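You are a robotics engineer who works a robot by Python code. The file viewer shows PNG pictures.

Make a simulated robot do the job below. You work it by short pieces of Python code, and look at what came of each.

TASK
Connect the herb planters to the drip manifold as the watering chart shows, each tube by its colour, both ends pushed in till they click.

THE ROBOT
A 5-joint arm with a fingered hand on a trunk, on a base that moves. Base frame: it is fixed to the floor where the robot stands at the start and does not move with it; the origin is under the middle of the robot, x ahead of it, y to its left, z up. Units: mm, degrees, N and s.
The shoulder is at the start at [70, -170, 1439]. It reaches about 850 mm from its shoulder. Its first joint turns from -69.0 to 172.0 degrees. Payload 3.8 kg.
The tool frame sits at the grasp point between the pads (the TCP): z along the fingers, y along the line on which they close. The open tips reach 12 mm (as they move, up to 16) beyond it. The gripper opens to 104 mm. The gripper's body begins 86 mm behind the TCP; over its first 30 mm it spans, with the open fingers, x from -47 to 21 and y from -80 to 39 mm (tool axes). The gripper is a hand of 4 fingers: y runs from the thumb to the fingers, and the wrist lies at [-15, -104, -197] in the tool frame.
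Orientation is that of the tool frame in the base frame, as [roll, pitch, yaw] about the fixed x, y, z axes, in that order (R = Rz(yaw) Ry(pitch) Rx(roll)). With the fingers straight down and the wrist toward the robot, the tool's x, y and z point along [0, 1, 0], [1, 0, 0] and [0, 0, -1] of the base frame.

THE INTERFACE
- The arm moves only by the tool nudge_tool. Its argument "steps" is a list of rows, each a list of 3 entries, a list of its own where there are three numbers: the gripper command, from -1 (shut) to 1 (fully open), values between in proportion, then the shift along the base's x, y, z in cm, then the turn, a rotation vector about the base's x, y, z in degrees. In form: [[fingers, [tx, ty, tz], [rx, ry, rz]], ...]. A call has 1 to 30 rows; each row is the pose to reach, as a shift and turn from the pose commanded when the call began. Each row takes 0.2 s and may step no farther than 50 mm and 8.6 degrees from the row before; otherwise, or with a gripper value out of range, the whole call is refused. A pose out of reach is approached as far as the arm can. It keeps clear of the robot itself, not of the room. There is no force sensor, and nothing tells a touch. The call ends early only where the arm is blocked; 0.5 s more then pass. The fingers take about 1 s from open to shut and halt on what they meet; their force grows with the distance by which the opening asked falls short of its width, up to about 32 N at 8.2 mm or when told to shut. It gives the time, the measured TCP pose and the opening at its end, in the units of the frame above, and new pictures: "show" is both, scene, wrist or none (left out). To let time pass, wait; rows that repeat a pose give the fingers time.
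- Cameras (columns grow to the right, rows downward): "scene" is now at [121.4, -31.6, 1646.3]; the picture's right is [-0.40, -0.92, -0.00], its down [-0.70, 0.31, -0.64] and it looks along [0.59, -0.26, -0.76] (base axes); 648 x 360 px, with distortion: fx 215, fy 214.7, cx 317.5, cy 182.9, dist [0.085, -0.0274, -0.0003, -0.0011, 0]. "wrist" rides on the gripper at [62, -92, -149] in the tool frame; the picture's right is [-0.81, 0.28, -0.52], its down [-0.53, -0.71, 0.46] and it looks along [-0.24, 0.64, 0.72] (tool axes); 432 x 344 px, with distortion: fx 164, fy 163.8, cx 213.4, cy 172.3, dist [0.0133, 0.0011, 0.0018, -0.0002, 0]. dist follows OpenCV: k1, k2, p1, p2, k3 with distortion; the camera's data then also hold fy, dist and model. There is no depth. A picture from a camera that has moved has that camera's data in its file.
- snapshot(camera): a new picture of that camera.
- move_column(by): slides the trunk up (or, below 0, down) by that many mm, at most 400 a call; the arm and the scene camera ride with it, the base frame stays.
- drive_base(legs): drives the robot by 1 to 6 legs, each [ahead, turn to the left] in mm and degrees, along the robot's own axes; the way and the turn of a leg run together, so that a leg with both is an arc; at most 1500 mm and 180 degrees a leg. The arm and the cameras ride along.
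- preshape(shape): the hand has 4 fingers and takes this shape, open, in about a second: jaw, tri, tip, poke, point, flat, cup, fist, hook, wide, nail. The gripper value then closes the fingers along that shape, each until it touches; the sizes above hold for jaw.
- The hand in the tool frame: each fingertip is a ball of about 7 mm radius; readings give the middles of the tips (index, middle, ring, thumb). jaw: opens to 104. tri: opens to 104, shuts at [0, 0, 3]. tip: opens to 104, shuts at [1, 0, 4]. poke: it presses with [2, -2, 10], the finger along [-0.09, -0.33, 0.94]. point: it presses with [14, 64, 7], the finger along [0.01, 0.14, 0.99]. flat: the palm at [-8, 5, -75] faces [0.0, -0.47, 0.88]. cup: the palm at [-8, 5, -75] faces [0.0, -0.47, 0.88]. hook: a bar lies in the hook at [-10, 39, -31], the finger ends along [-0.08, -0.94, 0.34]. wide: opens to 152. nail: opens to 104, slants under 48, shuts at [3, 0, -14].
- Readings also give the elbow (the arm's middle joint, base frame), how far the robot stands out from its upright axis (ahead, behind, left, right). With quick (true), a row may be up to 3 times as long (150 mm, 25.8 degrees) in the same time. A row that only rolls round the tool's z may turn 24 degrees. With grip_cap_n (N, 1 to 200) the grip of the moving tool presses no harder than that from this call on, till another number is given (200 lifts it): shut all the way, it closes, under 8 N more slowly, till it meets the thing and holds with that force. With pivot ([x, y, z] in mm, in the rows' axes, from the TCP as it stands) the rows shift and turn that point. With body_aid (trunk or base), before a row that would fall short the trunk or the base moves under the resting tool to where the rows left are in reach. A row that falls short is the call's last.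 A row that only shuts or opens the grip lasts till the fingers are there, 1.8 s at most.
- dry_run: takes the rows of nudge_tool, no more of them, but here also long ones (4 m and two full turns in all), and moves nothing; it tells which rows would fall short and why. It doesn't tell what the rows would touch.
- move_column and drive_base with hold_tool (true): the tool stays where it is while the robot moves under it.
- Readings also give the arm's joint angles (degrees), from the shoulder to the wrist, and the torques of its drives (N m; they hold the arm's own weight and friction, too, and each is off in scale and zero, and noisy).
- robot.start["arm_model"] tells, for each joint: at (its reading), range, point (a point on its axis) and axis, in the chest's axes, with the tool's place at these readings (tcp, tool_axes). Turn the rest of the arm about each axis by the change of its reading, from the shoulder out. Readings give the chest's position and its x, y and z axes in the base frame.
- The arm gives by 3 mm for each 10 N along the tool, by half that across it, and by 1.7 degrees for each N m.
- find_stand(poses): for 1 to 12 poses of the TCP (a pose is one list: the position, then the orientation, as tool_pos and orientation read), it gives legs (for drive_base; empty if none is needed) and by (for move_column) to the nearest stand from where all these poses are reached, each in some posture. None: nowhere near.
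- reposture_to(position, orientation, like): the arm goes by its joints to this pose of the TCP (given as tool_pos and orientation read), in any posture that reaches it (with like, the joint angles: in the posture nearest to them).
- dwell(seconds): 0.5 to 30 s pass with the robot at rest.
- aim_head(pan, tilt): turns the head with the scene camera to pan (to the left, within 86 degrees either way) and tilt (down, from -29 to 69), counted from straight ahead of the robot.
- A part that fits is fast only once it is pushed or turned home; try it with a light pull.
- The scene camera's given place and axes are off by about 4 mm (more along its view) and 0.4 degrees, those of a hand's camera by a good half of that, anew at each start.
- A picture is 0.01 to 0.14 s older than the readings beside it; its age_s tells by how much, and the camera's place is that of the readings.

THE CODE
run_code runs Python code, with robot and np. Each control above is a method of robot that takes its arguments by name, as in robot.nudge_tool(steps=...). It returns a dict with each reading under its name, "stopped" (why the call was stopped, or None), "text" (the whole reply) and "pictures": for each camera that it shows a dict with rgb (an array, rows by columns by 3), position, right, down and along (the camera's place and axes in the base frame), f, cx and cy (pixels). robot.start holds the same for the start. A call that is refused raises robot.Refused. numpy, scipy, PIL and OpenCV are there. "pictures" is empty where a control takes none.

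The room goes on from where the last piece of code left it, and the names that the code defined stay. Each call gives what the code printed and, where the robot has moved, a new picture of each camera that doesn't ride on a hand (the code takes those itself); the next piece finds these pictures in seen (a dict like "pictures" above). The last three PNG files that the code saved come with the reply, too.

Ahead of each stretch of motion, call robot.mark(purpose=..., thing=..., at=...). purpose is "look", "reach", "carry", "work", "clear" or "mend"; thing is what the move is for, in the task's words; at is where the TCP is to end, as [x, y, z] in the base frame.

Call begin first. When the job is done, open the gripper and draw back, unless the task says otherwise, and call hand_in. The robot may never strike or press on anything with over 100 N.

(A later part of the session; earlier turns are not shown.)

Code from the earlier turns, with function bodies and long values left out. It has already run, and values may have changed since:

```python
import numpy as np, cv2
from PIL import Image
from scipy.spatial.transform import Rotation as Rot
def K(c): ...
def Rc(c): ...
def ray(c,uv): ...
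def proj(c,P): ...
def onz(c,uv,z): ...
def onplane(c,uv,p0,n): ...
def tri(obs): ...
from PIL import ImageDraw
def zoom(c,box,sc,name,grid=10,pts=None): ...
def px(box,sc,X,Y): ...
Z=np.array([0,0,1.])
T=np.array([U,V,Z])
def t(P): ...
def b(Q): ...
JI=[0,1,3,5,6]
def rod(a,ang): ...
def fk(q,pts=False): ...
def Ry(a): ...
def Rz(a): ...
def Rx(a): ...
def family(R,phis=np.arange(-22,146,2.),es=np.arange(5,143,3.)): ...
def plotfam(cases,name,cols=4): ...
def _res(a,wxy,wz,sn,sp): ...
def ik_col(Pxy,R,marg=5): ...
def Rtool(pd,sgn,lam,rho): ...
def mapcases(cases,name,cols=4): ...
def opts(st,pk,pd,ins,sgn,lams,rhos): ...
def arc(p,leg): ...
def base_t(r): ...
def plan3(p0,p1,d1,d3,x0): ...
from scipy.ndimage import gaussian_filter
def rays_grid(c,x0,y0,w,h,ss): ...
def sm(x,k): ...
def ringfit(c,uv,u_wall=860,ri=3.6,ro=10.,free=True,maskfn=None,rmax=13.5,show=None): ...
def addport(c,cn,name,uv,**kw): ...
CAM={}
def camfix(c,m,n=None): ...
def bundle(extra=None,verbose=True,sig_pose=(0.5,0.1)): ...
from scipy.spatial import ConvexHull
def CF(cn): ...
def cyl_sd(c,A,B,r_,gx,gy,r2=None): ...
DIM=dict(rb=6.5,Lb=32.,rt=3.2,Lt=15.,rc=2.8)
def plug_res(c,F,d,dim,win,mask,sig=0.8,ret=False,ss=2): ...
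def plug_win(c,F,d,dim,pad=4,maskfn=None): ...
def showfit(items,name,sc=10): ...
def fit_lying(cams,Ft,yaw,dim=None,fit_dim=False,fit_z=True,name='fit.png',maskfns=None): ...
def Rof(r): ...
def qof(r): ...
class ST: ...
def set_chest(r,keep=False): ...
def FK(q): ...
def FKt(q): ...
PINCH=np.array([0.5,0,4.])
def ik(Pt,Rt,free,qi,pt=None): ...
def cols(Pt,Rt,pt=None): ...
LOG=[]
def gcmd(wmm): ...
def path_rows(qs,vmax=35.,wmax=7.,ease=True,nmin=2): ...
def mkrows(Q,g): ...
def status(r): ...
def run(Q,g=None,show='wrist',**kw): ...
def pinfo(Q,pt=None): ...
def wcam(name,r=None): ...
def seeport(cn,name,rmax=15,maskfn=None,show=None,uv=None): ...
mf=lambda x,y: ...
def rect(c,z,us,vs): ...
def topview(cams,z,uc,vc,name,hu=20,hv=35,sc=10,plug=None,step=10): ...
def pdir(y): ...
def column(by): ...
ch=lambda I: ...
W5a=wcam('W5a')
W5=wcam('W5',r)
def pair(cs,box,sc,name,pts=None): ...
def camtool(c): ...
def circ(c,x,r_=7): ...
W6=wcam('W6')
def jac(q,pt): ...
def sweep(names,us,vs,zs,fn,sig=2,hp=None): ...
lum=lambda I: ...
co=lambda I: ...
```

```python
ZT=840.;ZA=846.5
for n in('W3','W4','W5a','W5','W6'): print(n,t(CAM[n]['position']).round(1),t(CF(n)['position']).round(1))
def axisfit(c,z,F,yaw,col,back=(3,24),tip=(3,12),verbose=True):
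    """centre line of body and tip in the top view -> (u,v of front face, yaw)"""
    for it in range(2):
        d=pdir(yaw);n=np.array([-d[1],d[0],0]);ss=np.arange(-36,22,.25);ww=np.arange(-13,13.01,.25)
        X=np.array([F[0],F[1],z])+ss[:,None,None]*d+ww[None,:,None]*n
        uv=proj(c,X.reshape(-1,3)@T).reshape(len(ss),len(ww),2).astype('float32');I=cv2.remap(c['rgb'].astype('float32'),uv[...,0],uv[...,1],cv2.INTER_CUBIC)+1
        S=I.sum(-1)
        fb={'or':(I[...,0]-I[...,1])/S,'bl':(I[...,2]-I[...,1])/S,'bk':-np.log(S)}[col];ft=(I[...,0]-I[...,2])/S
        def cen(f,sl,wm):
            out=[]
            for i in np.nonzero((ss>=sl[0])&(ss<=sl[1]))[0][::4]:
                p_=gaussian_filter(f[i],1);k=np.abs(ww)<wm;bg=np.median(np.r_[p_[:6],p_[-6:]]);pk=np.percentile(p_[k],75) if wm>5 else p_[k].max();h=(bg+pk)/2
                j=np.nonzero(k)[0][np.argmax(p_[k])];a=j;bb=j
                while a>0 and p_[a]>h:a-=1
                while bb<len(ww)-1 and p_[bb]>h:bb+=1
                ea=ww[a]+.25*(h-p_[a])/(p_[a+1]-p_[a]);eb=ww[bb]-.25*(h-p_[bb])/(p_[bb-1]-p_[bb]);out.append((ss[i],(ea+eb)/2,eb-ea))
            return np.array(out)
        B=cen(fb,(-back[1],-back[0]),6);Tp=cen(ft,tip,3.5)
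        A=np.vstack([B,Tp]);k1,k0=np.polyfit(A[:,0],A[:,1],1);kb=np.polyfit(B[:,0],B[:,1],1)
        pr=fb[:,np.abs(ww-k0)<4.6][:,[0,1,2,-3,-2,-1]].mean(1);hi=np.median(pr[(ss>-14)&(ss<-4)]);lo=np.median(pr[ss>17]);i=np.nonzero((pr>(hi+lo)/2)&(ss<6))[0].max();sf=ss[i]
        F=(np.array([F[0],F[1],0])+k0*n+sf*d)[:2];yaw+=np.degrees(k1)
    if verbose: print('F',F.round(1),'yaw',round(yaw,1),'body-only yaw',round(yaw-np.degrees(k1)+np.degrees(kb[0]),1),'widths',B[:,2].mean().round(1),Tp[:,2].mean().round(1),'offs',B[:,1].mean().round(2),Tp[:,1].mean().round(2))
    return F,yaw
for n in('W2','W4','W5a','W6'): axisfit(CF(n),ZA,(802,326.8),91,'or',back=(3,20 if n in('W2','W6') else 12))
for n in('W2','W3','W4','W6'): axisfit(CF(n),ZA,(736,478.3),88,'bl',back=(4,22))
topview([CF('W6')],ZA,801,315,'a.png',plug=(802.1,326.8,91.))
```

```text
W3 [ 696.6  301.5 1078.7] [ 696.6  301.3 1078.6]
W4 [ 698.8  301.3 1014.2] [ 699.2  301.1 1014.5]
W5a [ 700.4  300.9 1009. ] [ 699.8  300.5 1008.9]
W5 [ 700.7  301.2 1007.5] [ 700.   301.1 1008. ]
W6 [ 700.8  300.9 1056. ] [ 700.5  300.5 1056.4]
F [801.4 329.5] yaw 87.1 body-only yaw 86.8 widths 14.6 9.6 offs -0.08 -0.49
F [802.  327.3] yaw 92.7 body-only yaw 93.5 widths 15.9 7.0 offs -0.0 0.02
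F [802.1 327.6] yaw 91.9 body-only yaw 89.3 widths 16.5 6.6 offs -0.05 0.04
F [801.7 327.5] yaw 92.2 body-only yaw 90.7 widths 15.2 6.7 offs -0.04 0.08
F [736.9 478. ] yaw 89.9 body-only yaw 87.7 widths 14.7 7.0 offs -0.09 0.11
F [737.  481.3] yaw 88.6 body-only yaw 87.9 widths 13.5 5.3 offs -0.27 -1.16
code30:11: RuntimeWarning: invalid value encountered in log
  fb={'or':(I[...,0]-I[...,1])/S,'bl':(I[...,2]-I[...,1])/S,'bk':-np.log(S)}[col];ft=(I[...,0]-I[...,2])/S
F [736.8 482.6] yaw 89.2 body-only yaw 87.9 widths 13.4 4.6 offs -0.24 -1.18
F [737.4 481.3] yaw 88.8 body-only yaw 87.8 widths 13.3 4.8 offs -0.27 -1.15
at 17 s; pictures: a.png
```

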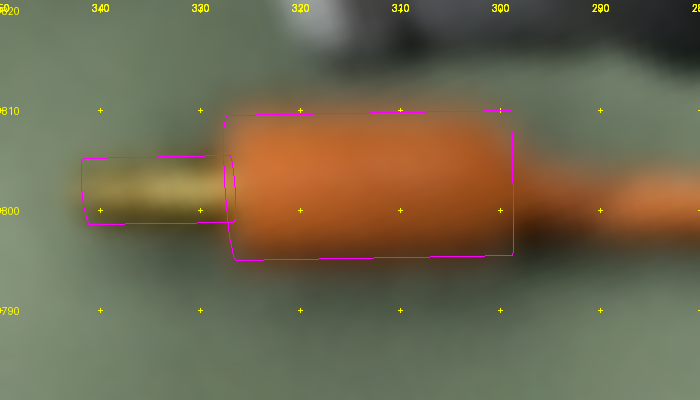

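```python
robot.mark(purpose='mend',thing='orange tube, left plug (slipped from a shallow pinch)',at=b([802,310,850]).round().tolist())
ST.off=np.array([1.1,0.85,0.3])
pd=pdir(91.3);Pg=np.array([802.4,327.3,846.3])-16*pd;Rp=Rtool(pd,1,25,-3.5)
cs=cols(Pg-ST.off,Rp);print(cs);zc=cs[0][0];h=ST.C[2]-zc
qh,e,ro=ik(Pg-ST.off+[0,0,h],Rp,pd,cs[0][1]);print(qh,e,ro,h)
r=run([(ST.q+qh)/2,qh,qh],gcmd(24),show='none')
r=column(-h)
W7=wcam('W7');pair([W5a,W7],(170,165,240,235),11,'w.png')
print(t(W7['position']))
```

```text
[(np.float64(1373.6), array([-43.2,  60.6,  78.7,  11.2,  96.1]))]
[-43.22897539  60.54102754  78.66205426  11.26105313  96.02080608] 3.999999963373628e-06 -0.02485595405893513 54.90000000000009
t 18.0 stop None | tcp [801.4 309.6 904.6] err [-0.1  1.2  0.3] rot err [ 0.14  0.27 -0.12] | w 21.1 tips [0.7, 19.2, 4.0] [-1.0, -20.2, 3.0]
   q [-43.6  61.   78.9  11.2  96.7] dq [-0.37  0.46  0.24 -0.06  0.68] tau [ 0.2  10.53  1.25  0.3   0.  ]
t 19.3 stop None | tcp [800.9 307.8 852.8] err [-0.6 -0.5  3.4] rot err [ 0.14  0.27 -0.12] | w 21.8 tips [0.7, 19.2, 4.0] [2.5, -18.8, 3.4]
   q [-43.7  61.2  78.9  11.2  96.9] dq [-0.47  0.66  0.24 -0.06  0.88] tau [-1.42  9.54  1.08 -0.18 -0.18]
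   chest [499.3, 460.5, 1374.4] [ 499.7  458.4 1373.6]
[ 701.86235087  299.18963958 1007.2       ]
at 19 s; pictures: scene, w.png
```

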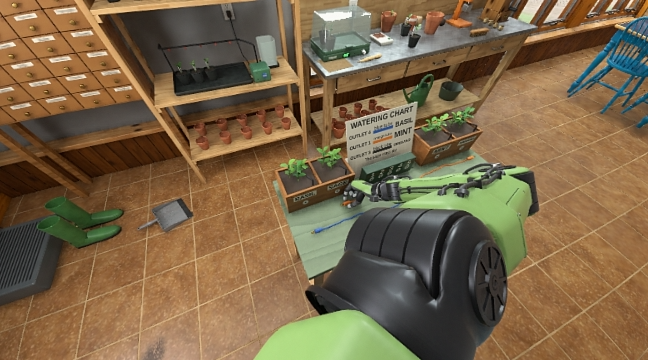

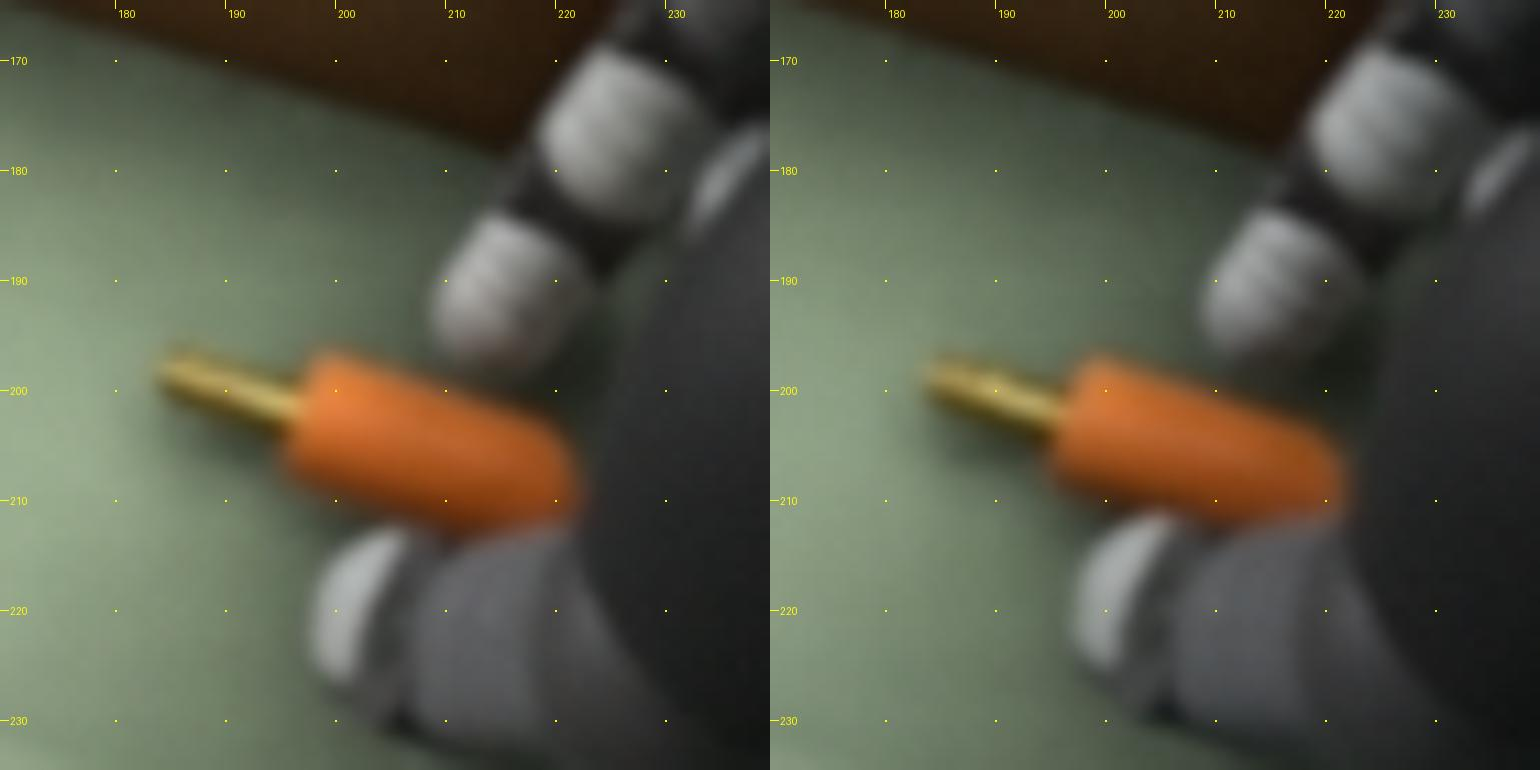

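```python
r=run([ST.q],-1,grip_cap_n=7)
W8=wcam('W8',r);pair([W5,W8],(175,180,235,230),13,'w.png')
print(r['fingertips'])
S8=robot.snapshot(camera='scene')['pictures']['scene'];zoom(S8,(330,180,375,215),24,'a.png')
```

```text
t 20.8 stop None | tcp [801.  308.  852.8] err [-0.5 -0.3  3.4] rot err [ 0.14  0.18 -0.06] | w 4.1 tips [1.1, 7.7, 4.6] [1.7, -14.3, 2.2]
   q [-43.6  61.2  78.9  11.2  96.8] dq [-0.37  0.66  0.24 -0.06  0.78] tau [ 0.05  9.26  0.5  -0.18 -0.2 ]
[[1.1, 7.7, 4.6], [-8.4, -3.7, -51.8], [-24.9, -6.5, -59.9], [1.7, -14.3, 2.2]]
at 21 s; pictures: scene, w.png, a.png
```

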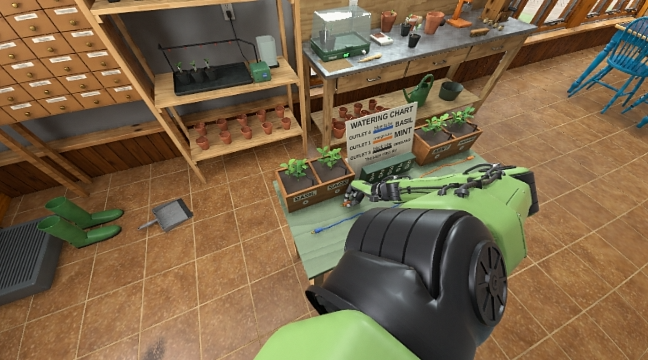

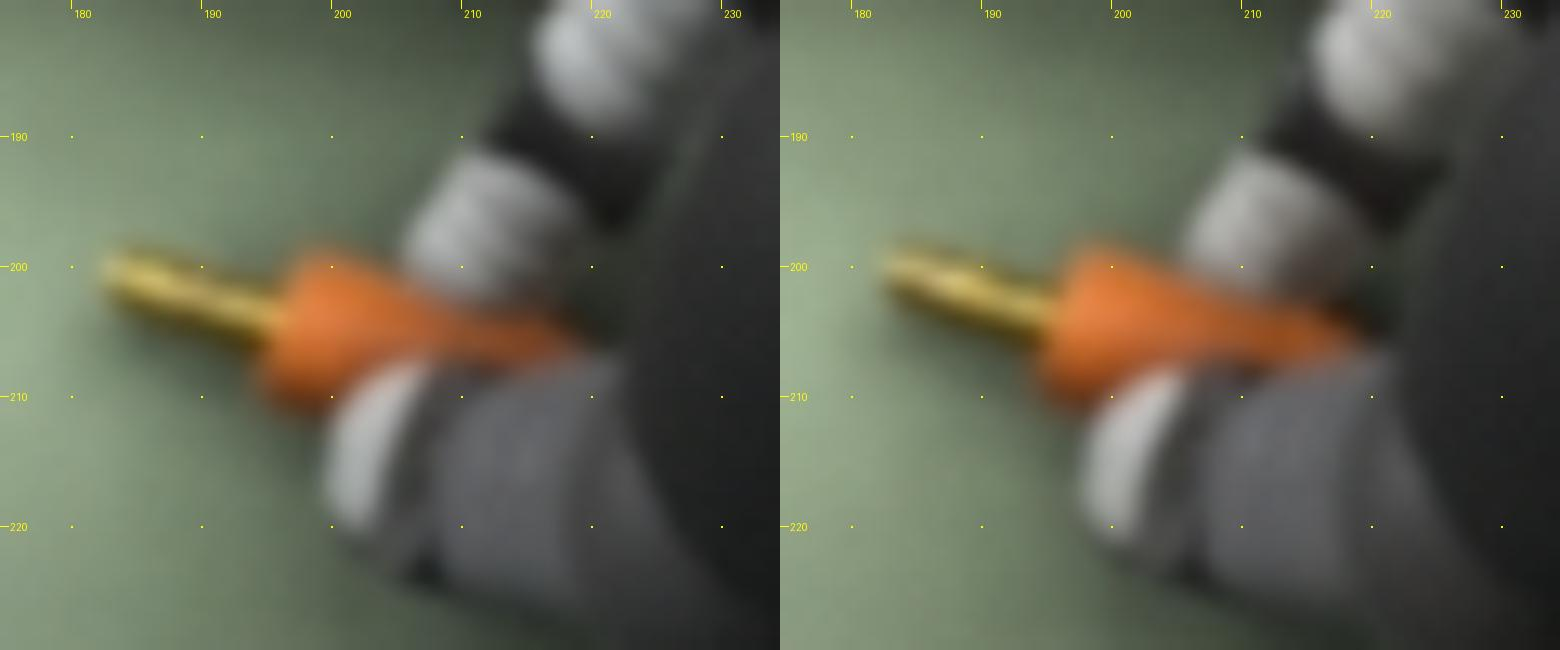

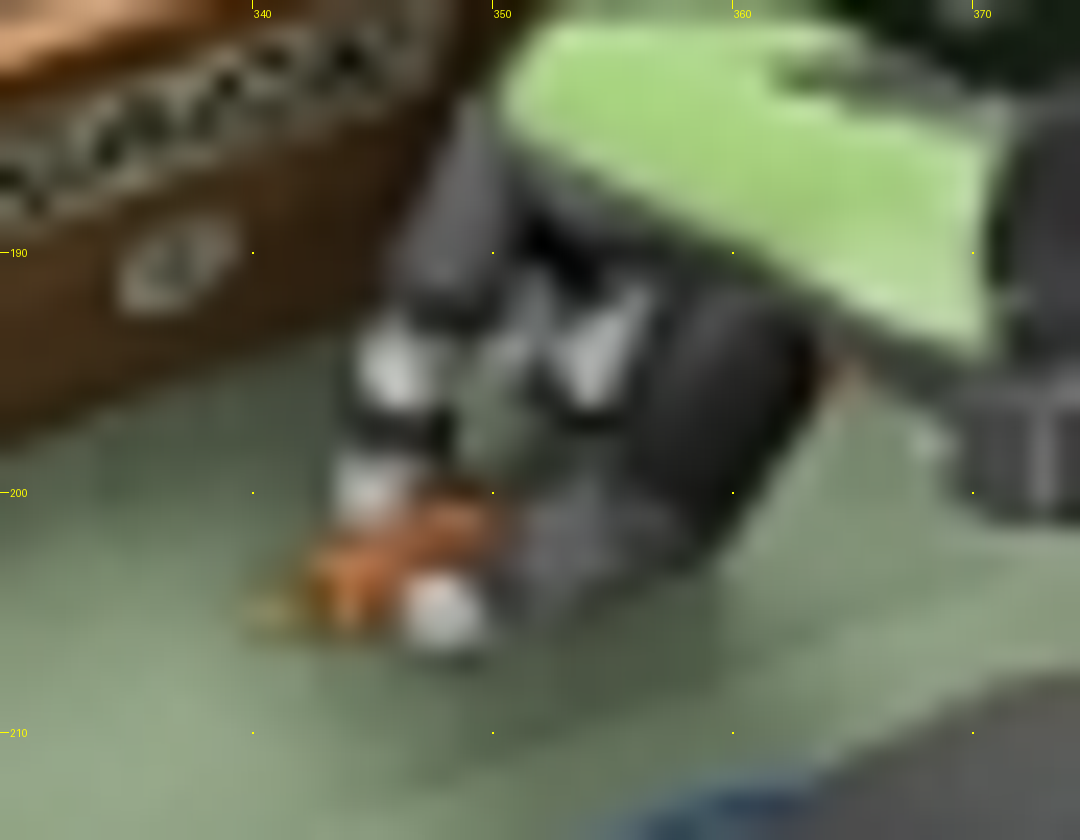

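```python
robot.mark(purpose='carry',thing='orange tube, left plug to outlet 1',at=b([825,176,882]).round().tolist())
def line(Pt,Rt,free,n,pt=None):
    """straight line of the point pt from where it is commanded to Pt (commanded coordinates)"""
    pt=PINCH if pt is None else pt;P0,R0_=FKt(ST.q);X0=P0+R0_@pt;q=ST.q;out=[]
    rv=Rot.from_matrix(Rt@R0_.T).as_rotvec()
    for s_ in (np.arange(1,n+1)/n if np.isscalar(n) else n):
        q,e,ro=ik(X0+(np.array(Pt)-X0)*s_,Rot.from_rotvec(rv*s_).as_matrix()@R0_,free,q,pt);assert e<.05,e;out.append(q)
    return out
def here(pt=None):
    pt=PINCH if pt is None else pt;P,R=FKt(ST.q);return P+R@pt,R
X,R=here()
Q=line(X+[-3,0,15],R,pd,[.15,.4,.7,1]);pinfo(Q)
r=run(Q)
W9=wcam('W9',r);pair([W8,W9],(175,180,235,230),13,'w.png')
```

```text
[801. 310. 848.] x [-0.04  0.91  0.42] y [1.   0.02 0.05] q [-44.  61.  79.  11.  97.]
[800. 310. 852.] x [-0.03  0.91  0.42] y [1.   0.02 0.03] q [-45.  63.  80.  10.  99.]
[800. 310. 857.] x [-0.02  0.91  0.42] y [1.   0.02 0.01] q [-46.  65.  81.  10. 101.]
[799. 310. 861.] x [-0.01  0.91  0.42] y [ 1.    0.02 -0.02] q [-48.  67.  82.   9. 104.]
t 22.1 stop None | tcp [799.7 309.3 864.5] err [0.9 1.  0.1] rot err [-0.2  -0.06  0.02] | w 4.2 tips [0.8, 9.2, 5.3] [1.0, -13.6, 3.0]
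   q [-47.8  66.6  82.3   9.  103.4] dq [ 0.03 -0.12  0.13 -0.37 -0.26] tau [-0.33 10.02  1.09  0.31 -0.05]
at 22 s; pictures: scene, w.png
```

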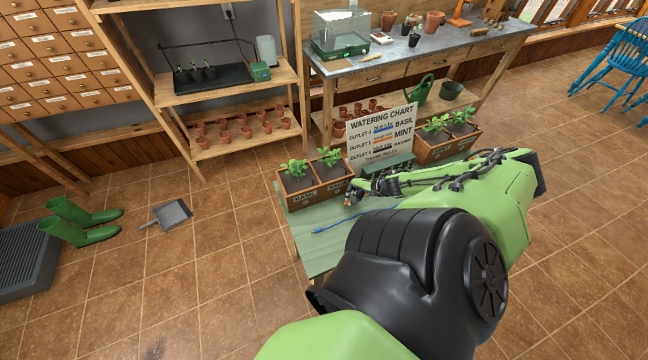

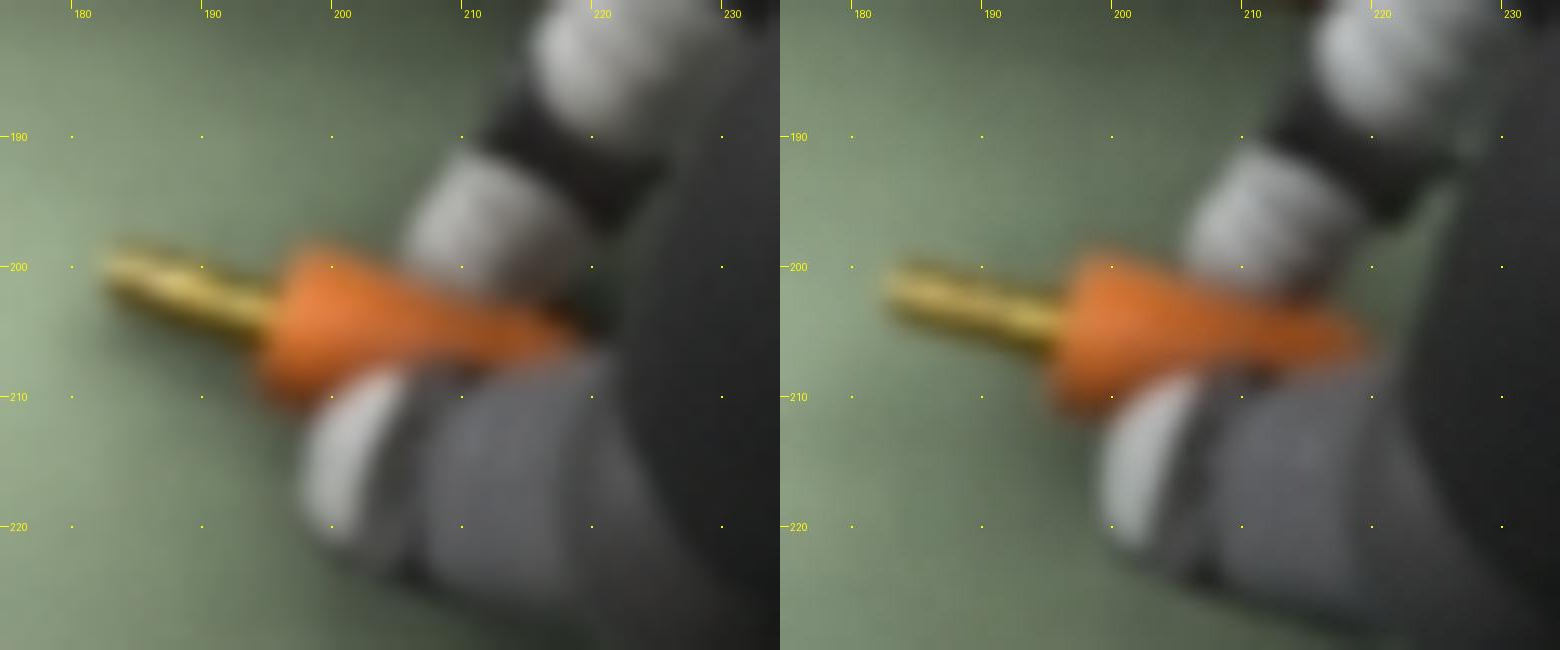

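```python
def overlay(c,F,d,box,sc,name,extra=None,dim=None):
    dim=dim or DIM;zoom(c,box,sc,name);im=Image.open(name);dr=ImageDraw.Draw(im)
    f=lambda p:((p[0]-box[0]+.5)*sc,(p[1]-box[1]+.5)*sc)
    for A_,B_,r_ in[(F,F-d*dim['Lb'],dim['rb']),(F+d*dim['Lt'],F,dim['rt'])]:
        e1=np.cross(d,[0.1,1,0.2]);e1/=np.linalg.norm(e1);e2=np.cross(d,e1);an=np.linspace(0,6.283,40);ring=r_*(np.outer(np.cos(an),e1)+np.outer(np.sin(an),e2))
        pp=proj(c,np.vstack([A_+ring,B_+ring]));h=ConvexHull(pp).vertices;dr.line([f(pp[i]) for i in list(h)+[h[0]]],fill=(255,0,255))
    for pl in (extra or []): dr.line([f(p_) for p_ in proj(c,pl)],fill=(0,255,255))
    im.save(name)
def inhand(c,uvF,uvT,lam,y0=-3.,sgn=1):
    """plug in tool axes from the pixels of the front face centre and tip end, if its lean is lam and it passes the pinch at y0"""
    n=np.cross(ray(c,uvF),ray(c,uvT));cl,sl=sgn*np.cos(np.radians(lam)),np.sin(np.radians(lam))
    k=-(n[0]*cl+n[2]*sl)/n[1];d=np.array([cl,k,sl]);d/=np.linalg.norm(d)
    F=onplane(c,uvF,[0,y0+15*d[1],0],np.array([0,1.,0]))
    print('lam',lam,'yaw',np.degrees(np.arcsin(d[1])).round(1),'F',F.round(1),'tip',(F+d*DIM['Lt']).round(1),'at pinch',(F-15*d).round(1),'tip px',proj(c,F+d*DIM['Lt'])[0].round(1));return F,d
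DIM.update(rt=2.6)
for lam in(20,25,30): Fh,dh=inhand(camtool(W9),(195.7,204.7),(182.7,201.6),lam)
Fh,dh=inhand(camtool(W9),(195.7,204.7),(182.7,201.6),25)
overlay(camtool(W9),Fh,dh,(175,185,230,225),22,'w.png')
def Rplug(pd,dh,rho=0):
    """tool orientation that lays the held plug (tool direction dh) along pd, closing line level, then rolled by rho"""
    sg=1 if dh[0]>0 else -1
    y=np.array([0,1.,0]);y=y-dh*(y@dh);y/=np.linalg.norm(y);A=np.array([dh,y,np.cross(dh,y)]).T
    pd=np.array(pd,float);yw=np.cross(pd,Z)*sg;yw/=np.linalg.norm(yw);B=np.array([pd,yw,np.cross(pd,yw)]).T
    return rod(pd,np.radians(rho*sg))@B@A.T
TIP=Fh+dh*DIM['Lt']
qi,e,ro=ik(np.array([836,175.8,879.4])-ST.off,Rplug([1,0,0],dh),[1,0,0],[-32,55,91,-75,150],TIP);print(qi,e,ro)
Q=path_rows([qi]);pinfo(Q)
```

```text
lam 20 yaw -7.7 F [14.  -5.   9.5] tip [27.5 -7.  14.4] at pinch [ 0.1 -3.   4.4] tip px [183.  201.7]
lam 25 yaw -5.1 F [13.7 -4.3 10.8] tip [26.7 -5.6 16.9] at pinch [ 0.1 -3.   4.5] tip px [183.2 201.7]
lam 30 yaw -2.4 F [13.3 -3.6 12.1] tip [25.8 -4.2 19.3] at pinch [ 0.3 -3.   4.6] tip px [183.6 201.8]
lam 25 yaw -5.1 F [13.7 -4.3 10.8] tip [26.7 -5.6 16.9] at pinch [ 0.1 -3.   4.5] tip px [183.2 201.7]
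[-33.06016139  54.825572    93.19662072 -80.25549764 153.99545804] 3.968612505289578e-06 -10.846542618671364
[802. 307. 859.] x [0.03 0.91 0.42] y [ 1.   -0.02 -0.02] q [-47.  66.  82.   7. 105.]
[809. 300. 856.] x [0.11 0.91 0.4 ] y [ 0.99 -0.11 -0.03] q [-47.  66.  83.   2. 108.]
[818. 291. 852.] x [0.22 0.9  0.38] y [ 0.97 -0.22 -0.03] q [-46.  65.  84.  -4. 111.]
[825. 281. 849.] x [0.32 0.87 0.37] y [ 0.94 -0.34 -0.03] q [-45.  64.  85. -10. 115.]
[830. 270. 848.] x [0.43 0.83 0.35] y [ 0.89 -0.45 -0.02] q [-44.  63.  85. -17. 118.]
[835. 259. 847.] x [0.52 0.78 0.34] y [ 0.83 -0.55 -0.01] q [-43.  62.  86. -23. 122.]
[838. 248. 847.] x [0.61 0.72 0.34] y [ 0.76 -0.65  0.  ] q [-41.  62.  87. -29. 125.]
[839. 237. 848.] x [0.69 0.65 0.34] y [ 0.68 -0.73  0.02] q [-40.  61.  88. -35. 129.]
[839. 227. 850.] x [0.75 0.57 0.34] y [ 0.59 -0.81  0.04] q [-39.  60.  88. -42. 132.]
[838. 216. 853.] x [0.81 0.48 0.34] y [ 0.49 -0.87  0.06] q [-38.  59.  89. -48. 136.]
[834. 206. 856.] x [0.85 0.39 0.35] y [ 0.38 -0.92  0.08] q [-37.  58.  90. -54. 139.]
[830. 197. 861.] x [0.88 0.29 0.37] y [ 0.27 -0.96  0.11] q [-36.  57.  91. -61. 143.]
[823. 188. 866.] x [0.9  0.2  0.38] y [ 0.16 -0.98  0.13] q [-35.  57.  92. -67. 146.]
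[816. 180. 872.] x [0.91 0.1  0.4 ] y [ 0.04 -0.99  0.16] q [-34.  56.  92. -73. 150.]
[809. 174. 878.] x [0.91 0.03 0.42] y [-0.05 -0.98  0.18] q [-33.  55.  93. -78. 153.]
[805. 172. 880.] x [0.9  0.   0.43] y [-0.09 -0.98  0.19] q [-33.  55.  93. -80. 154.]
at 22 s; pictures: w.png
```

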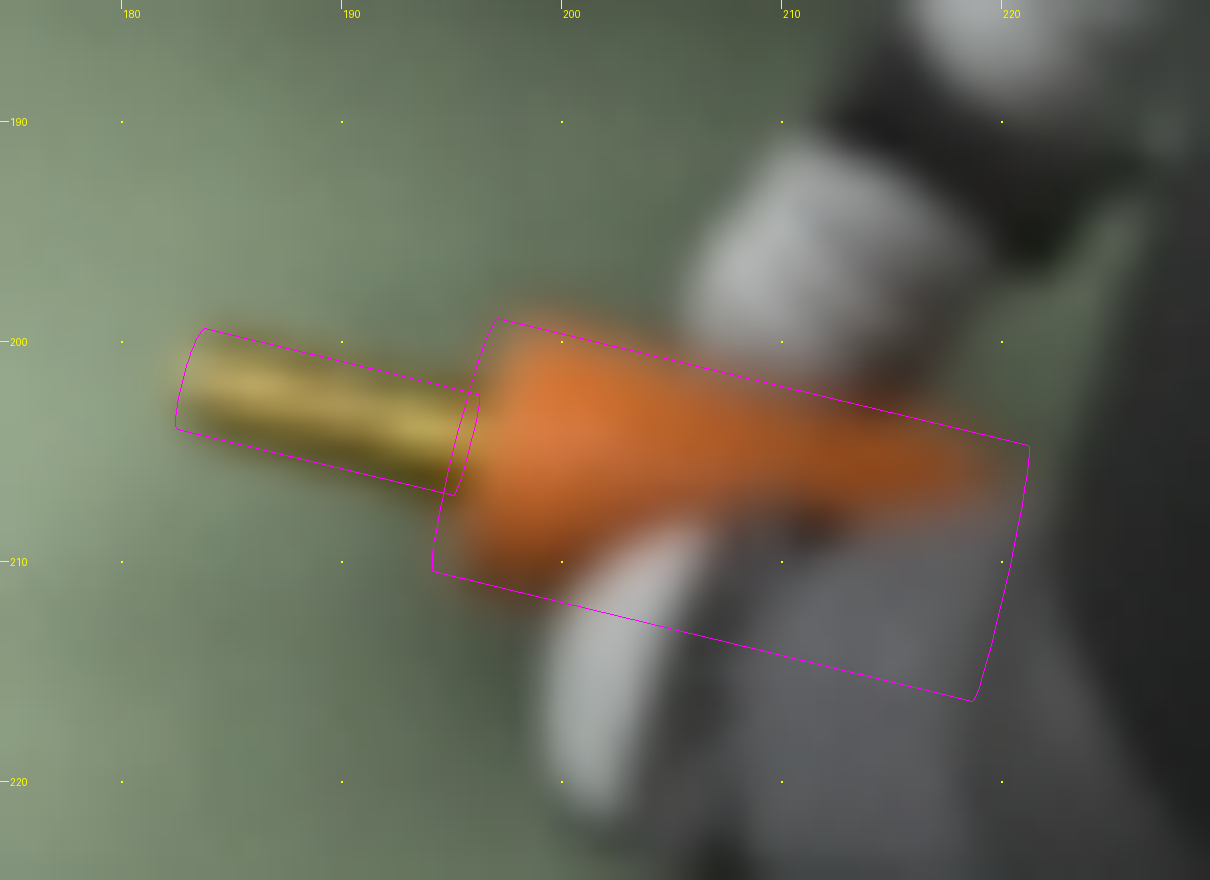

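```python
DIM.update(Lt=15.)
Fh,dh=inhand(camtool(W9),(196.2,204.9),(182.7,201.7),25);TIP=Fh+dh*DIM['Lt']
def bez(Ps,s_):
    Ps=[np.array(p_,float) for p_ in Ps]
    while len(Ps)>1: Ps=[a+(bb-a)*s_ for a,bb in zip(Ps[:-1],Ps[1:])]
    return Ps[0]
def carry(ctrl,tip_end,yaw_end,dh,TIP,n=14,sy=lambda s_:s_):
    X0,R=here();d0=R@dh;y0=np.degrees(np.arctan2(d0[1],d0[0]));p0=np.degrees(np.arcsin(d0[2]))
    qe,e,ro=ik(np.array(tip_end)-ST.off,Rplug(pdir(yaw_end),dh),pdir(yaw_end),ST.q,TIP)
    q=ST.q;out=[]
    X1=np.array(tip_end)-ST.off-pdir(yaw_end)*np.linalg.norm(TIP-PINCH)
    for s_ in np.arange(1,n+1)/n:
        y=y0+(yaw_end-y0)*sy(s_);pp=np.radians(p0*(1-s_));d=pdir(y)*np.cos(pp)+Z*np.sin(pp)
        Rt=rod(np.cross(pdir(y),Z),pp)@Rplug(pdir(y),dh)
        pt=TIP-dh*np.linalg.norm(TIP-PINCH);Xs=X0+R@(pt-PINCH)
        q,e,ro=ik(bez([Xs]+list(ctrl)+[X1],s_),Rt,d,q,pt);assert e<.05,(s_,e);out.append(q)
    return out
W_=carry([(775,300,885),(765,190,885)],[837,175.8,879.4],0,dh,TIP)
Q=path_rows(W_,vmax=22,wmax=6);pinfo(Q)
```

```text
lam 25 yaw -5.2 F [13.1 -4.4 10.5] tip [26.6 -5.7 16.9] at pinch [-0.4 -3.   4.2] tip px [183.3 201.8]
Traceback (most recent call last):
  File "code35", line 19, in <module>
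    W_=carry([(775,300,885),(765,190,885)],[837,175.8,879.4],0,dh,TIP)
  File "code35", line 17, in carry
    q,e,ro=ik(bez([Xs]+list(ctrl)+[X1],s_),Rt,d,q,pt);assert e<.05,(s_,e);out.append(q)
                                                             ^^^^^
AssertionError: (np.float64(0.2857142857142857), np.float64(2.467574371345839))
at 22 s; pictures: none, as the robot has not moved
```

```python
C_=ST.C.copy()
for up in(30,45,60):
    ST.C=C_+[0,0,up]
    try:
        W_=carry([(780,290,870+up*.5),(770,190,880)],[837,175.8,879.4],0,dh,TIP)
        Q=path_rows(W_,vmax=22,wmax=6);print(up);pinfo(Q[::2]+[Q[-1]])
    except AssertionError as e: print(up,e)
ST.C=C_
```

```text
30
[798. 309. 891.] x [0.02 0.91 0.42] y [ 1.   -0.01 -0.04] q [-48.  67.  83.   8. 106.]
[794. 301. 889.] x [0.2  0.89 0.41] y [ 0.98 -0.16 -0.12] q [-51.  70.  86.   1. 116.]
[790. 286. 887.] x [0.39 0.83 0.4 ] y [ 0.92 -0.34 -0.19] q [-54.  72.  88.  -5. 129.]
[786. 268. 885.] x [0.56 0.73 0.39] y [ 0.83 -0.5  -0.24] q [-57.  73.  88. -10. 141.]
[784. 247. 883.] x [0.7  0.6  0.39] y [ 0.71 -0.65 -0.26] q [-59.  74.  89. -15. 152.]
[784. 226. 882.] x [0.79 0.46 0.39] y [ 0.57 -0.79 -0.23] q [-59.  73.  90. -23. 161.]
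[786. 208. 881.] x [0.84 0.35 0.41] y [ 0.44 -0.89 -0.14] q [-56.  69.  92. -36. 162.]
[790. 193. 881.] x [0.87 0.25 0.42] y [ 0.29 -0.96 -0.03] q [-49.  63.  93. -49. 159.]
[796. 181. 880.] x [0.9  0.12 0.43] y [ 0.11 -0.99  0.06] q [-41.  57.  92. -62. 155.]
[804. 173. 880.] x [ 0.9  -0.    0.43] y [-0.06 -0.99  0.11] q [-32.  52.  88. -72. 153.]
[806. 172. 880.] x [ 0.9  -0.03  0.43] y [-0.09 -0.99  0.12] q [-30.  51.  87. -74. 152.]
45
[798. 309. 905.] x [0.02 0.91 0.42] y [ 1.   -0.01 -0.03] q [-48.  67.  83.   8. 106.]
[794. 300. 901.] x [0.2  0.89 0.41] y [ 0.98 -0.17 -0.11] q [-51.  69.  86.   0. 116.]
[789. 284. 897.] x [0.4  0.83 0.4 ] y [ 0.92 -0.36 -0.17] q [-53.  69.  87.  -7. 127.]
[786. 265. 892.] x [0.57 0.72 0.4 ] y [ 0.82 -0.53 -0.21] q [-54.  69.  88. -12. 137.]
[785. 243. 889.] x [0.7  0.59 0.4 ] y [ 0.7  -0.69 -0.21] q [-55.  69.  89. -19. 147.]
[784. 222. 885.] x [0.8  0.45 0.4 ] y [ 0.55 -0.82 -0.17] q [-54.  66.  89. -28. 153.]
[787. 203. 883.] x [0.85 0.32 0.41] y [ 0.39 -0.92 -0.1 ] q [-50.  62.  90. -40. 155.]
[792. 188. 881.] x [0.89 0.19 0.42] y [ 0.21 -0.98 -0.01] q [-43.  57.  90. -52. 154.]
[800. 176. 880.] x [0.9  0.04 0.43] y [ 0.02 -1.    0.06] q [-34.  52.  87. -64. 152.]
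[806. 172. 880.] x [ 0.9  -0.04  0.43] y [-0.09 -0.99  0.09] q [-29.  50.  84. -70. 151.]
[806. 172. 880.] x [ 0.9  -0.04  0.43] y [-0.09 -0.99  0.09] q [-29.  50.  84. -70. 151.]
60
[798. 309. 920.] x [0.02 0.91 0.42] y [ 1.   -0.01 -0.03] q [-48.  67.  83.   8. 105.]
[793. 300. 914.] x [0.2  0.89 0.41] y [ 0.98 -0.17 -0.1 ] q [-50.  67.  85.   0. 114.]
[789. 284. 907.] x [0.39 0.83 0.41] y [ 0.92 -0.36 -0.15] q [-51.  67.  87.  -7. 124.]
[786. 265. 900.] x [0.55 0.73 0.4 ] y [ 0.83 -0.53 -0.18] q [-52.  66.  87. -13. 133.]
[784. 244. 894.] x [0.69 0.6  0.4 ] y [ 0.7  -0.69 -0.18] q [-51.  64.  87. -20. 141.]
[784. 222. 889.] x [0.79 0.46 0.41] y [ 0.56 -0.82 -0.15] q [-50.  62.  87. -28. 147.]
[787. 203. 885.] x [0.85 0.32 0.41] y [ 0.39 -0.92 -0.1 ] q [-46.  58.  87. -38. 150.]
[792. 187. 882.] x [0.89 0.18 0.42] y [ 0.21 -0.98 -0.03] q [-40.  54.  86. -50. 151.]
[800. 176. 880.] x [0.9  0.03 0.43] y [ 0.02 -1.    0.03] q [-33.  50.  84. -61. 151.]
[806. 172. 880.] x [ 0.9  -0.06  0.43] y [-0.09 -0.99  0.06] q [-28.  48.  81. -67. 150.]
[806. 172. 880.] x [ 0.9  -0.06  0.43] y [-0.09 -0.99  0.06] q [-28.  48.  81. -67. 150.]
at 22 s; pictures: none, as the robot has not moved
```

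```python
r=column(45);W10=wcam('W10')
def gap(r): return r['fingertips'][0][1]-r['fingertips'][3][1]
assert gap(r)>17
W_=carry([(780,290,893),(770,190,880)],[837,175.8,879.4],0,dh,TIP)
Q=path_rows(W_,vmax=22,wmax=6)
r=run(Q);W11=wcam('W11',r)
pair([W10,W11],(165,175,230,230),12,'w.png')
Image.fromarray(W11['rgb']).resize((1296,1032),Image.BICUBIC).save('w2.png')
S11=robot.snapshot(camera='scene')['pictures']['scene'];zoom(S11,(345,165,420,220),16,'a.png')
```

```text
t 23.3 stop None | tcp [799.7 307.7 909.1] err [ 0.9 -0.6 -0.3] rot err [-0.2  -0.06  0.02] | w 2.9 tips [0.8, 9.2, 5.3] [1.6, -13.8, 3.5]
   q [-47.8  66.6  82.2   9.1 103.5] dq [ 0.03 -0.12  0.03 -0.27 -0.16] tau [-0.08 11.05  1.06  0.35  0.04]
   chest [501.1, 458.2, 1418.4] [ 499.7  458.4 1418.6]
t 27.5 stop None | tcp [804.1 172.1 882.7] err [-0.2 -0.3 -0.7] rot err [-0.    0.05 -0.01] | w 2.9 tips [0.8, 9.2, 5.3] [1.6, -13.8, 3.5]
   q [-29.   49.8  84.4 -70.4 151.3] dq [ 0.05 -0.06  0.04 -0.24 -0.13] tau [-0.05 12.63  2.55 -0.48  0.05]
at 27 s; pictures: scene, w.png, w2.png, a.png
```

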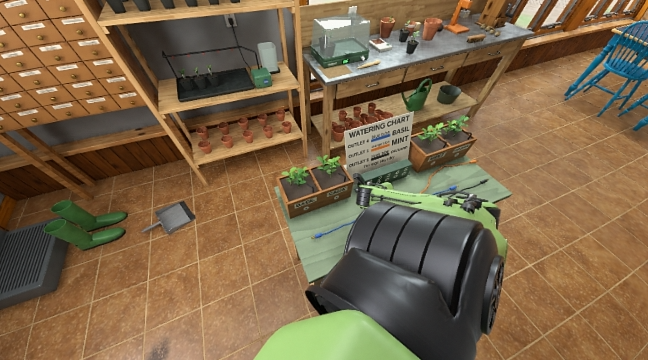

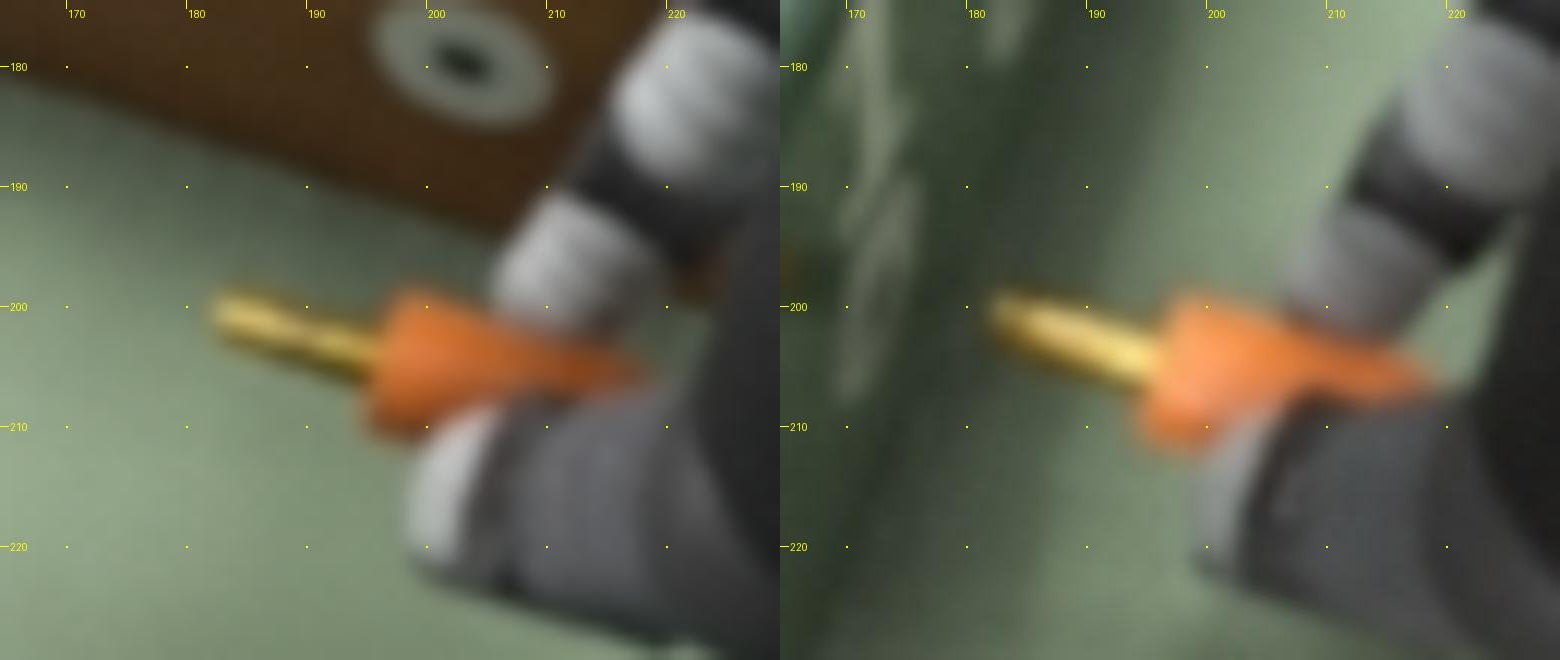

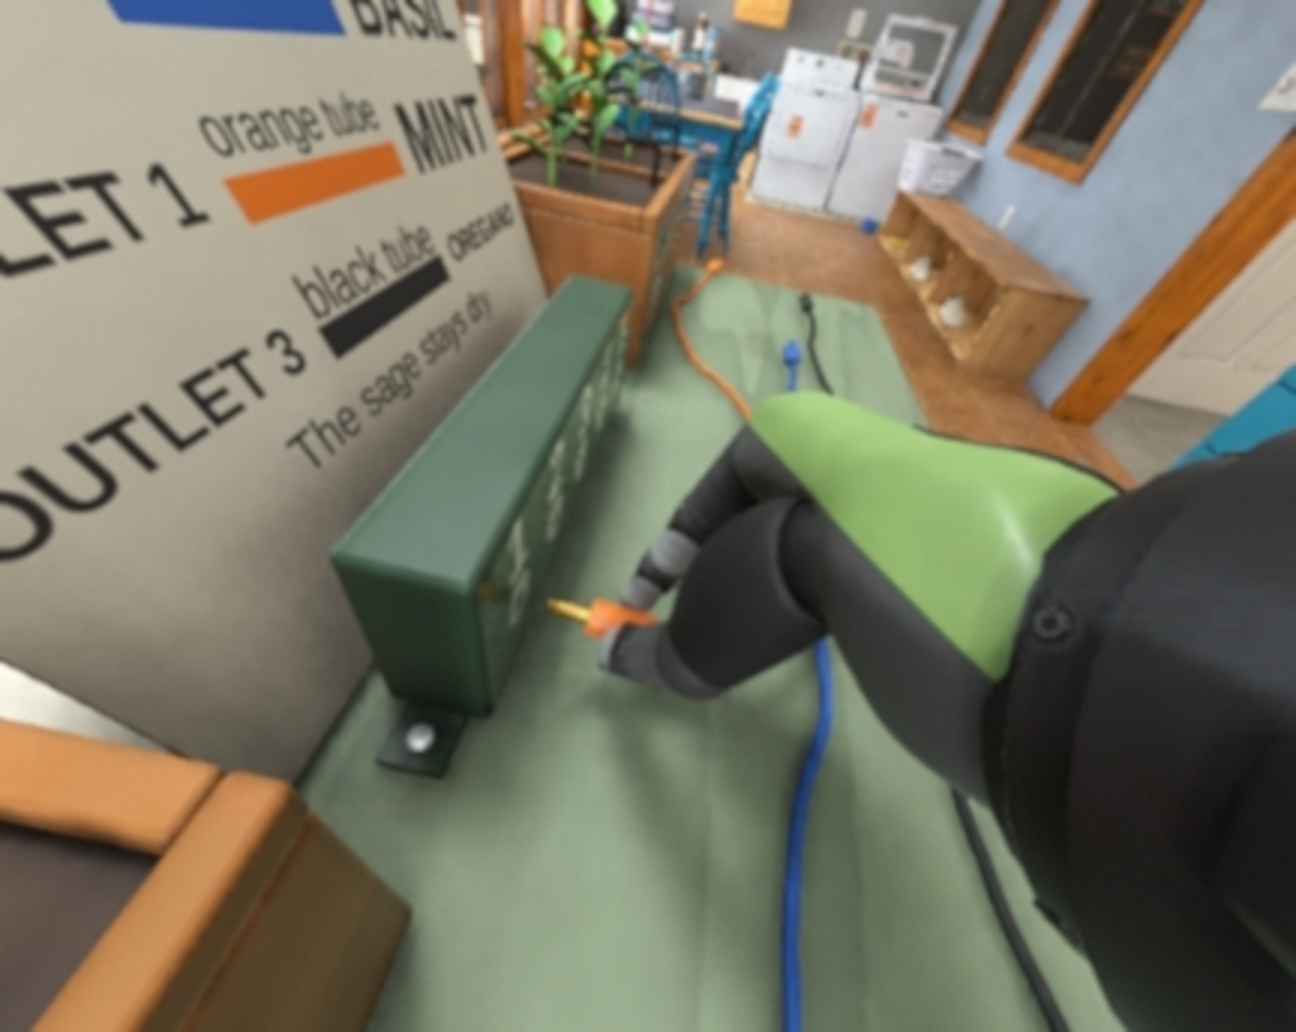

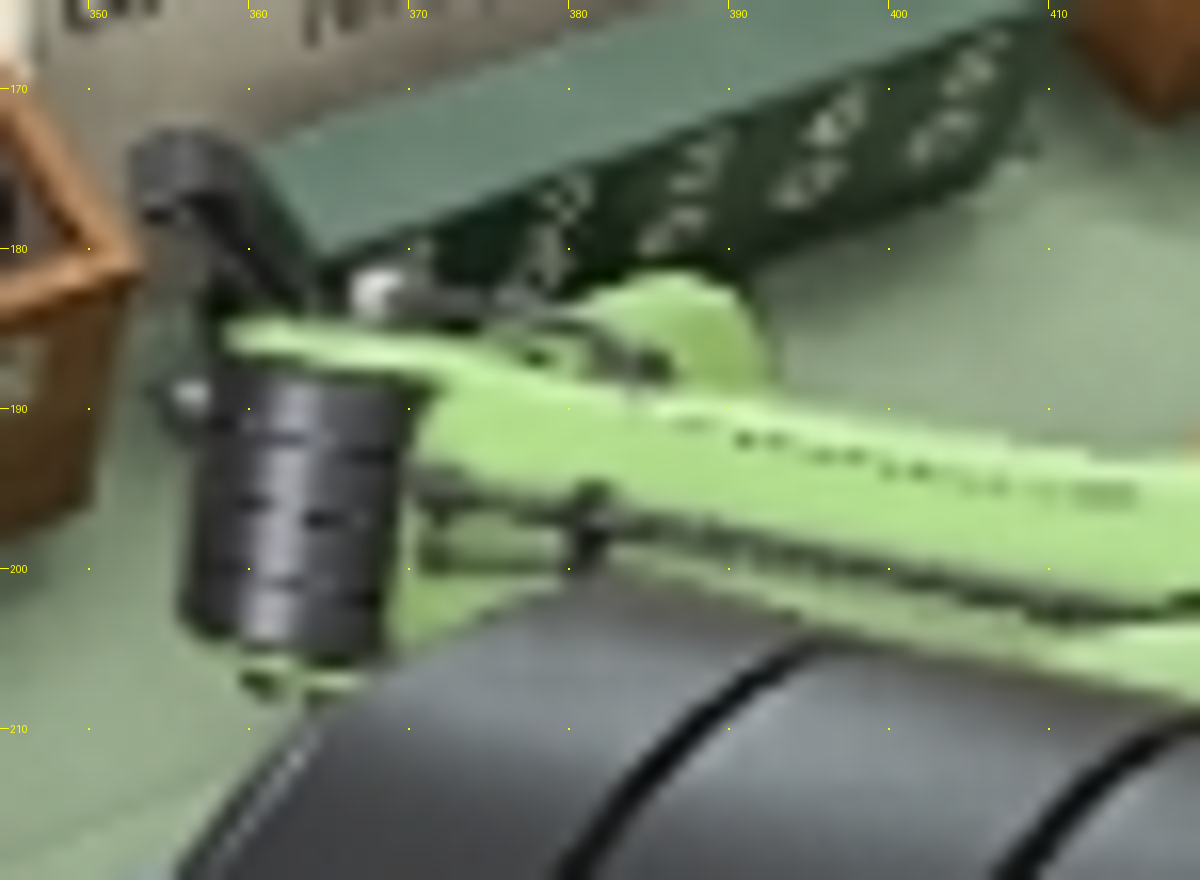

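```python
seeport('W10','sage');seeport('W10','basil')
seeport('W11','o1',rmax=14,show='r.png',maskfn=lambda x,y:(x-171)+(y-190)*0.45>-0.5);
MW,MS,NZ,PT=bundle(sig_pose=(0.6,0.1))
c=CF('W11')
def ringpts(name,r_): return [b(PT[name]+[0,r_*np.cos(a),r_*np.sin(a)]) for a in np.linspace(0,6.284,30)]
for lam in(15,20,25):
    F_,d_=inhand(camtool(W11),(195.7,204.8),(182.2,200.5),lam)
def tool2w(cn,X):
    ct=camtool(CAM[cn]);cw=CF(cn);R=Rc(cw).T@Rc(ct);return cw['position']+R@(np.array(X)-ct['position']),R
Fh,dh=inhand(camtool(W11),(195.7,204.8),(182.2,200.5),21);TIP=Fh+dh*DIM['Lt']
Fw,Rw=tool2w('W11',Fh);print('tip world',t(Fw+Rw@dh*15).round(1),(T@Rw@dh).round(3),'port',PT['o1'].round(1))
overlay(c,Fw,Rw@dh,(160,170,225,220),20,'w.png',extra=[ringpts('o1',12),ringpts('o1',4),ringpts('o2',12)])
```

```text
W10 sage [202.97 179.51] [849.7 334.2 879. ] [0.92] 4.6
W10 basil [119.24 151.85] [849.7 470.  879. ] [0.82] 3.0
W11 o1 [173.32 193.58] [849.6 170.7 881.3] [1.52] 9.7
mw [ 1.94  0.77 -3.14  0.09  0.03 -0.03] +- [0.91 1.16 1.41 0.12 0.15 0.11]
ms [ 0.85 -0.02 -1.19 -0.13  0.1  -0.  ]
cost 20.0 n 47
   S0 [ 0.02  0.1  -0.04 -0.05 -0.01 -0.02]
   S2 [ 0.03 -0.1   0.01  0.04  0.02  0.02]
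   W0 [ 0.03 -0.08 -0.13  0.05  0.01 -0.02]
   W10 [-0.14 -0.16 -0.22  0.02 -0.04  0.  ]
   W11 [ 0.06  0.54 -0.05 -0.05  0.   -0.01]
   W2 [-0.3   0.28  0.04 -0.04 -0.05  0.01]
   W3 [ 0.09  0.01  0.47 -0.01  0.05  0.01]
   W4 [ 0.28 -0.63  0.43  0.04  0.07  0.  ]
   W5 [-0.08 -0.08 -0.48  0.02 -0.04 -0.03]
   W5a [ 0.11  0.42 -0.04 -0.04  0.   -0.  ]
   W6 [ 0.21 -0.18 -0.15  0.03  0.01  0.03]
basil [847.8 468.4 880.8] [1.  0.8 1.5]
mint [ 845.7 -161.4  882.1] [2.3 1.3 2.2]
o1 [847.6 173.1 881.7] [0.7 0.8 1.7]
o2 [847.3 129.2 881.8] [0.8 0.9 1.8]
o3 [846.7  85.2 881.8] [2.4 0.9 2.2]
o4 [845.7  41.  882. ] [2.5 0.9 2.2]
o5 [846.   -2.9 882.2] [2.7 1.  2.3]
oreg [ 845.3 -297.5  882.9] [2.7 2.5 3. ]
sage [847.5 332.2 881.1] [0.9 0.7 1.6]
lam 15 yaw -5.6 F [11.3 -4.5 11.9] tip [25.7 -6.  15.8] at pinch [-3.2 -3.   8. ] tip px [183.2 200.8]
lam 20 yaw -3.0 F [10.9 -3.8 13.1] tip [25.  -4.6 18.3] at pinch [-3.2 -3.   8. ] tip px [183.3 200.9]
lam 25 yaw -0.4 F [10.5 -3.1 14.4] tip [24.1 -3.2 20.7] at pinch [-3.1 -3.   8.1] tip px [183.6 201. ]
lam 21 yaw -2.5 F [10.8 -3.7 13.4] tip [24.8 -4.3 18.8] at pinch [-3.2 -3.   8. ] tip px [183.4 200.9]
tip world [835.2 174.4 874.2] [ 0.997 -0.041  0.071] port [847.6 173.1 881.7]
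at 27 s; pictures: r.png, w.png
```

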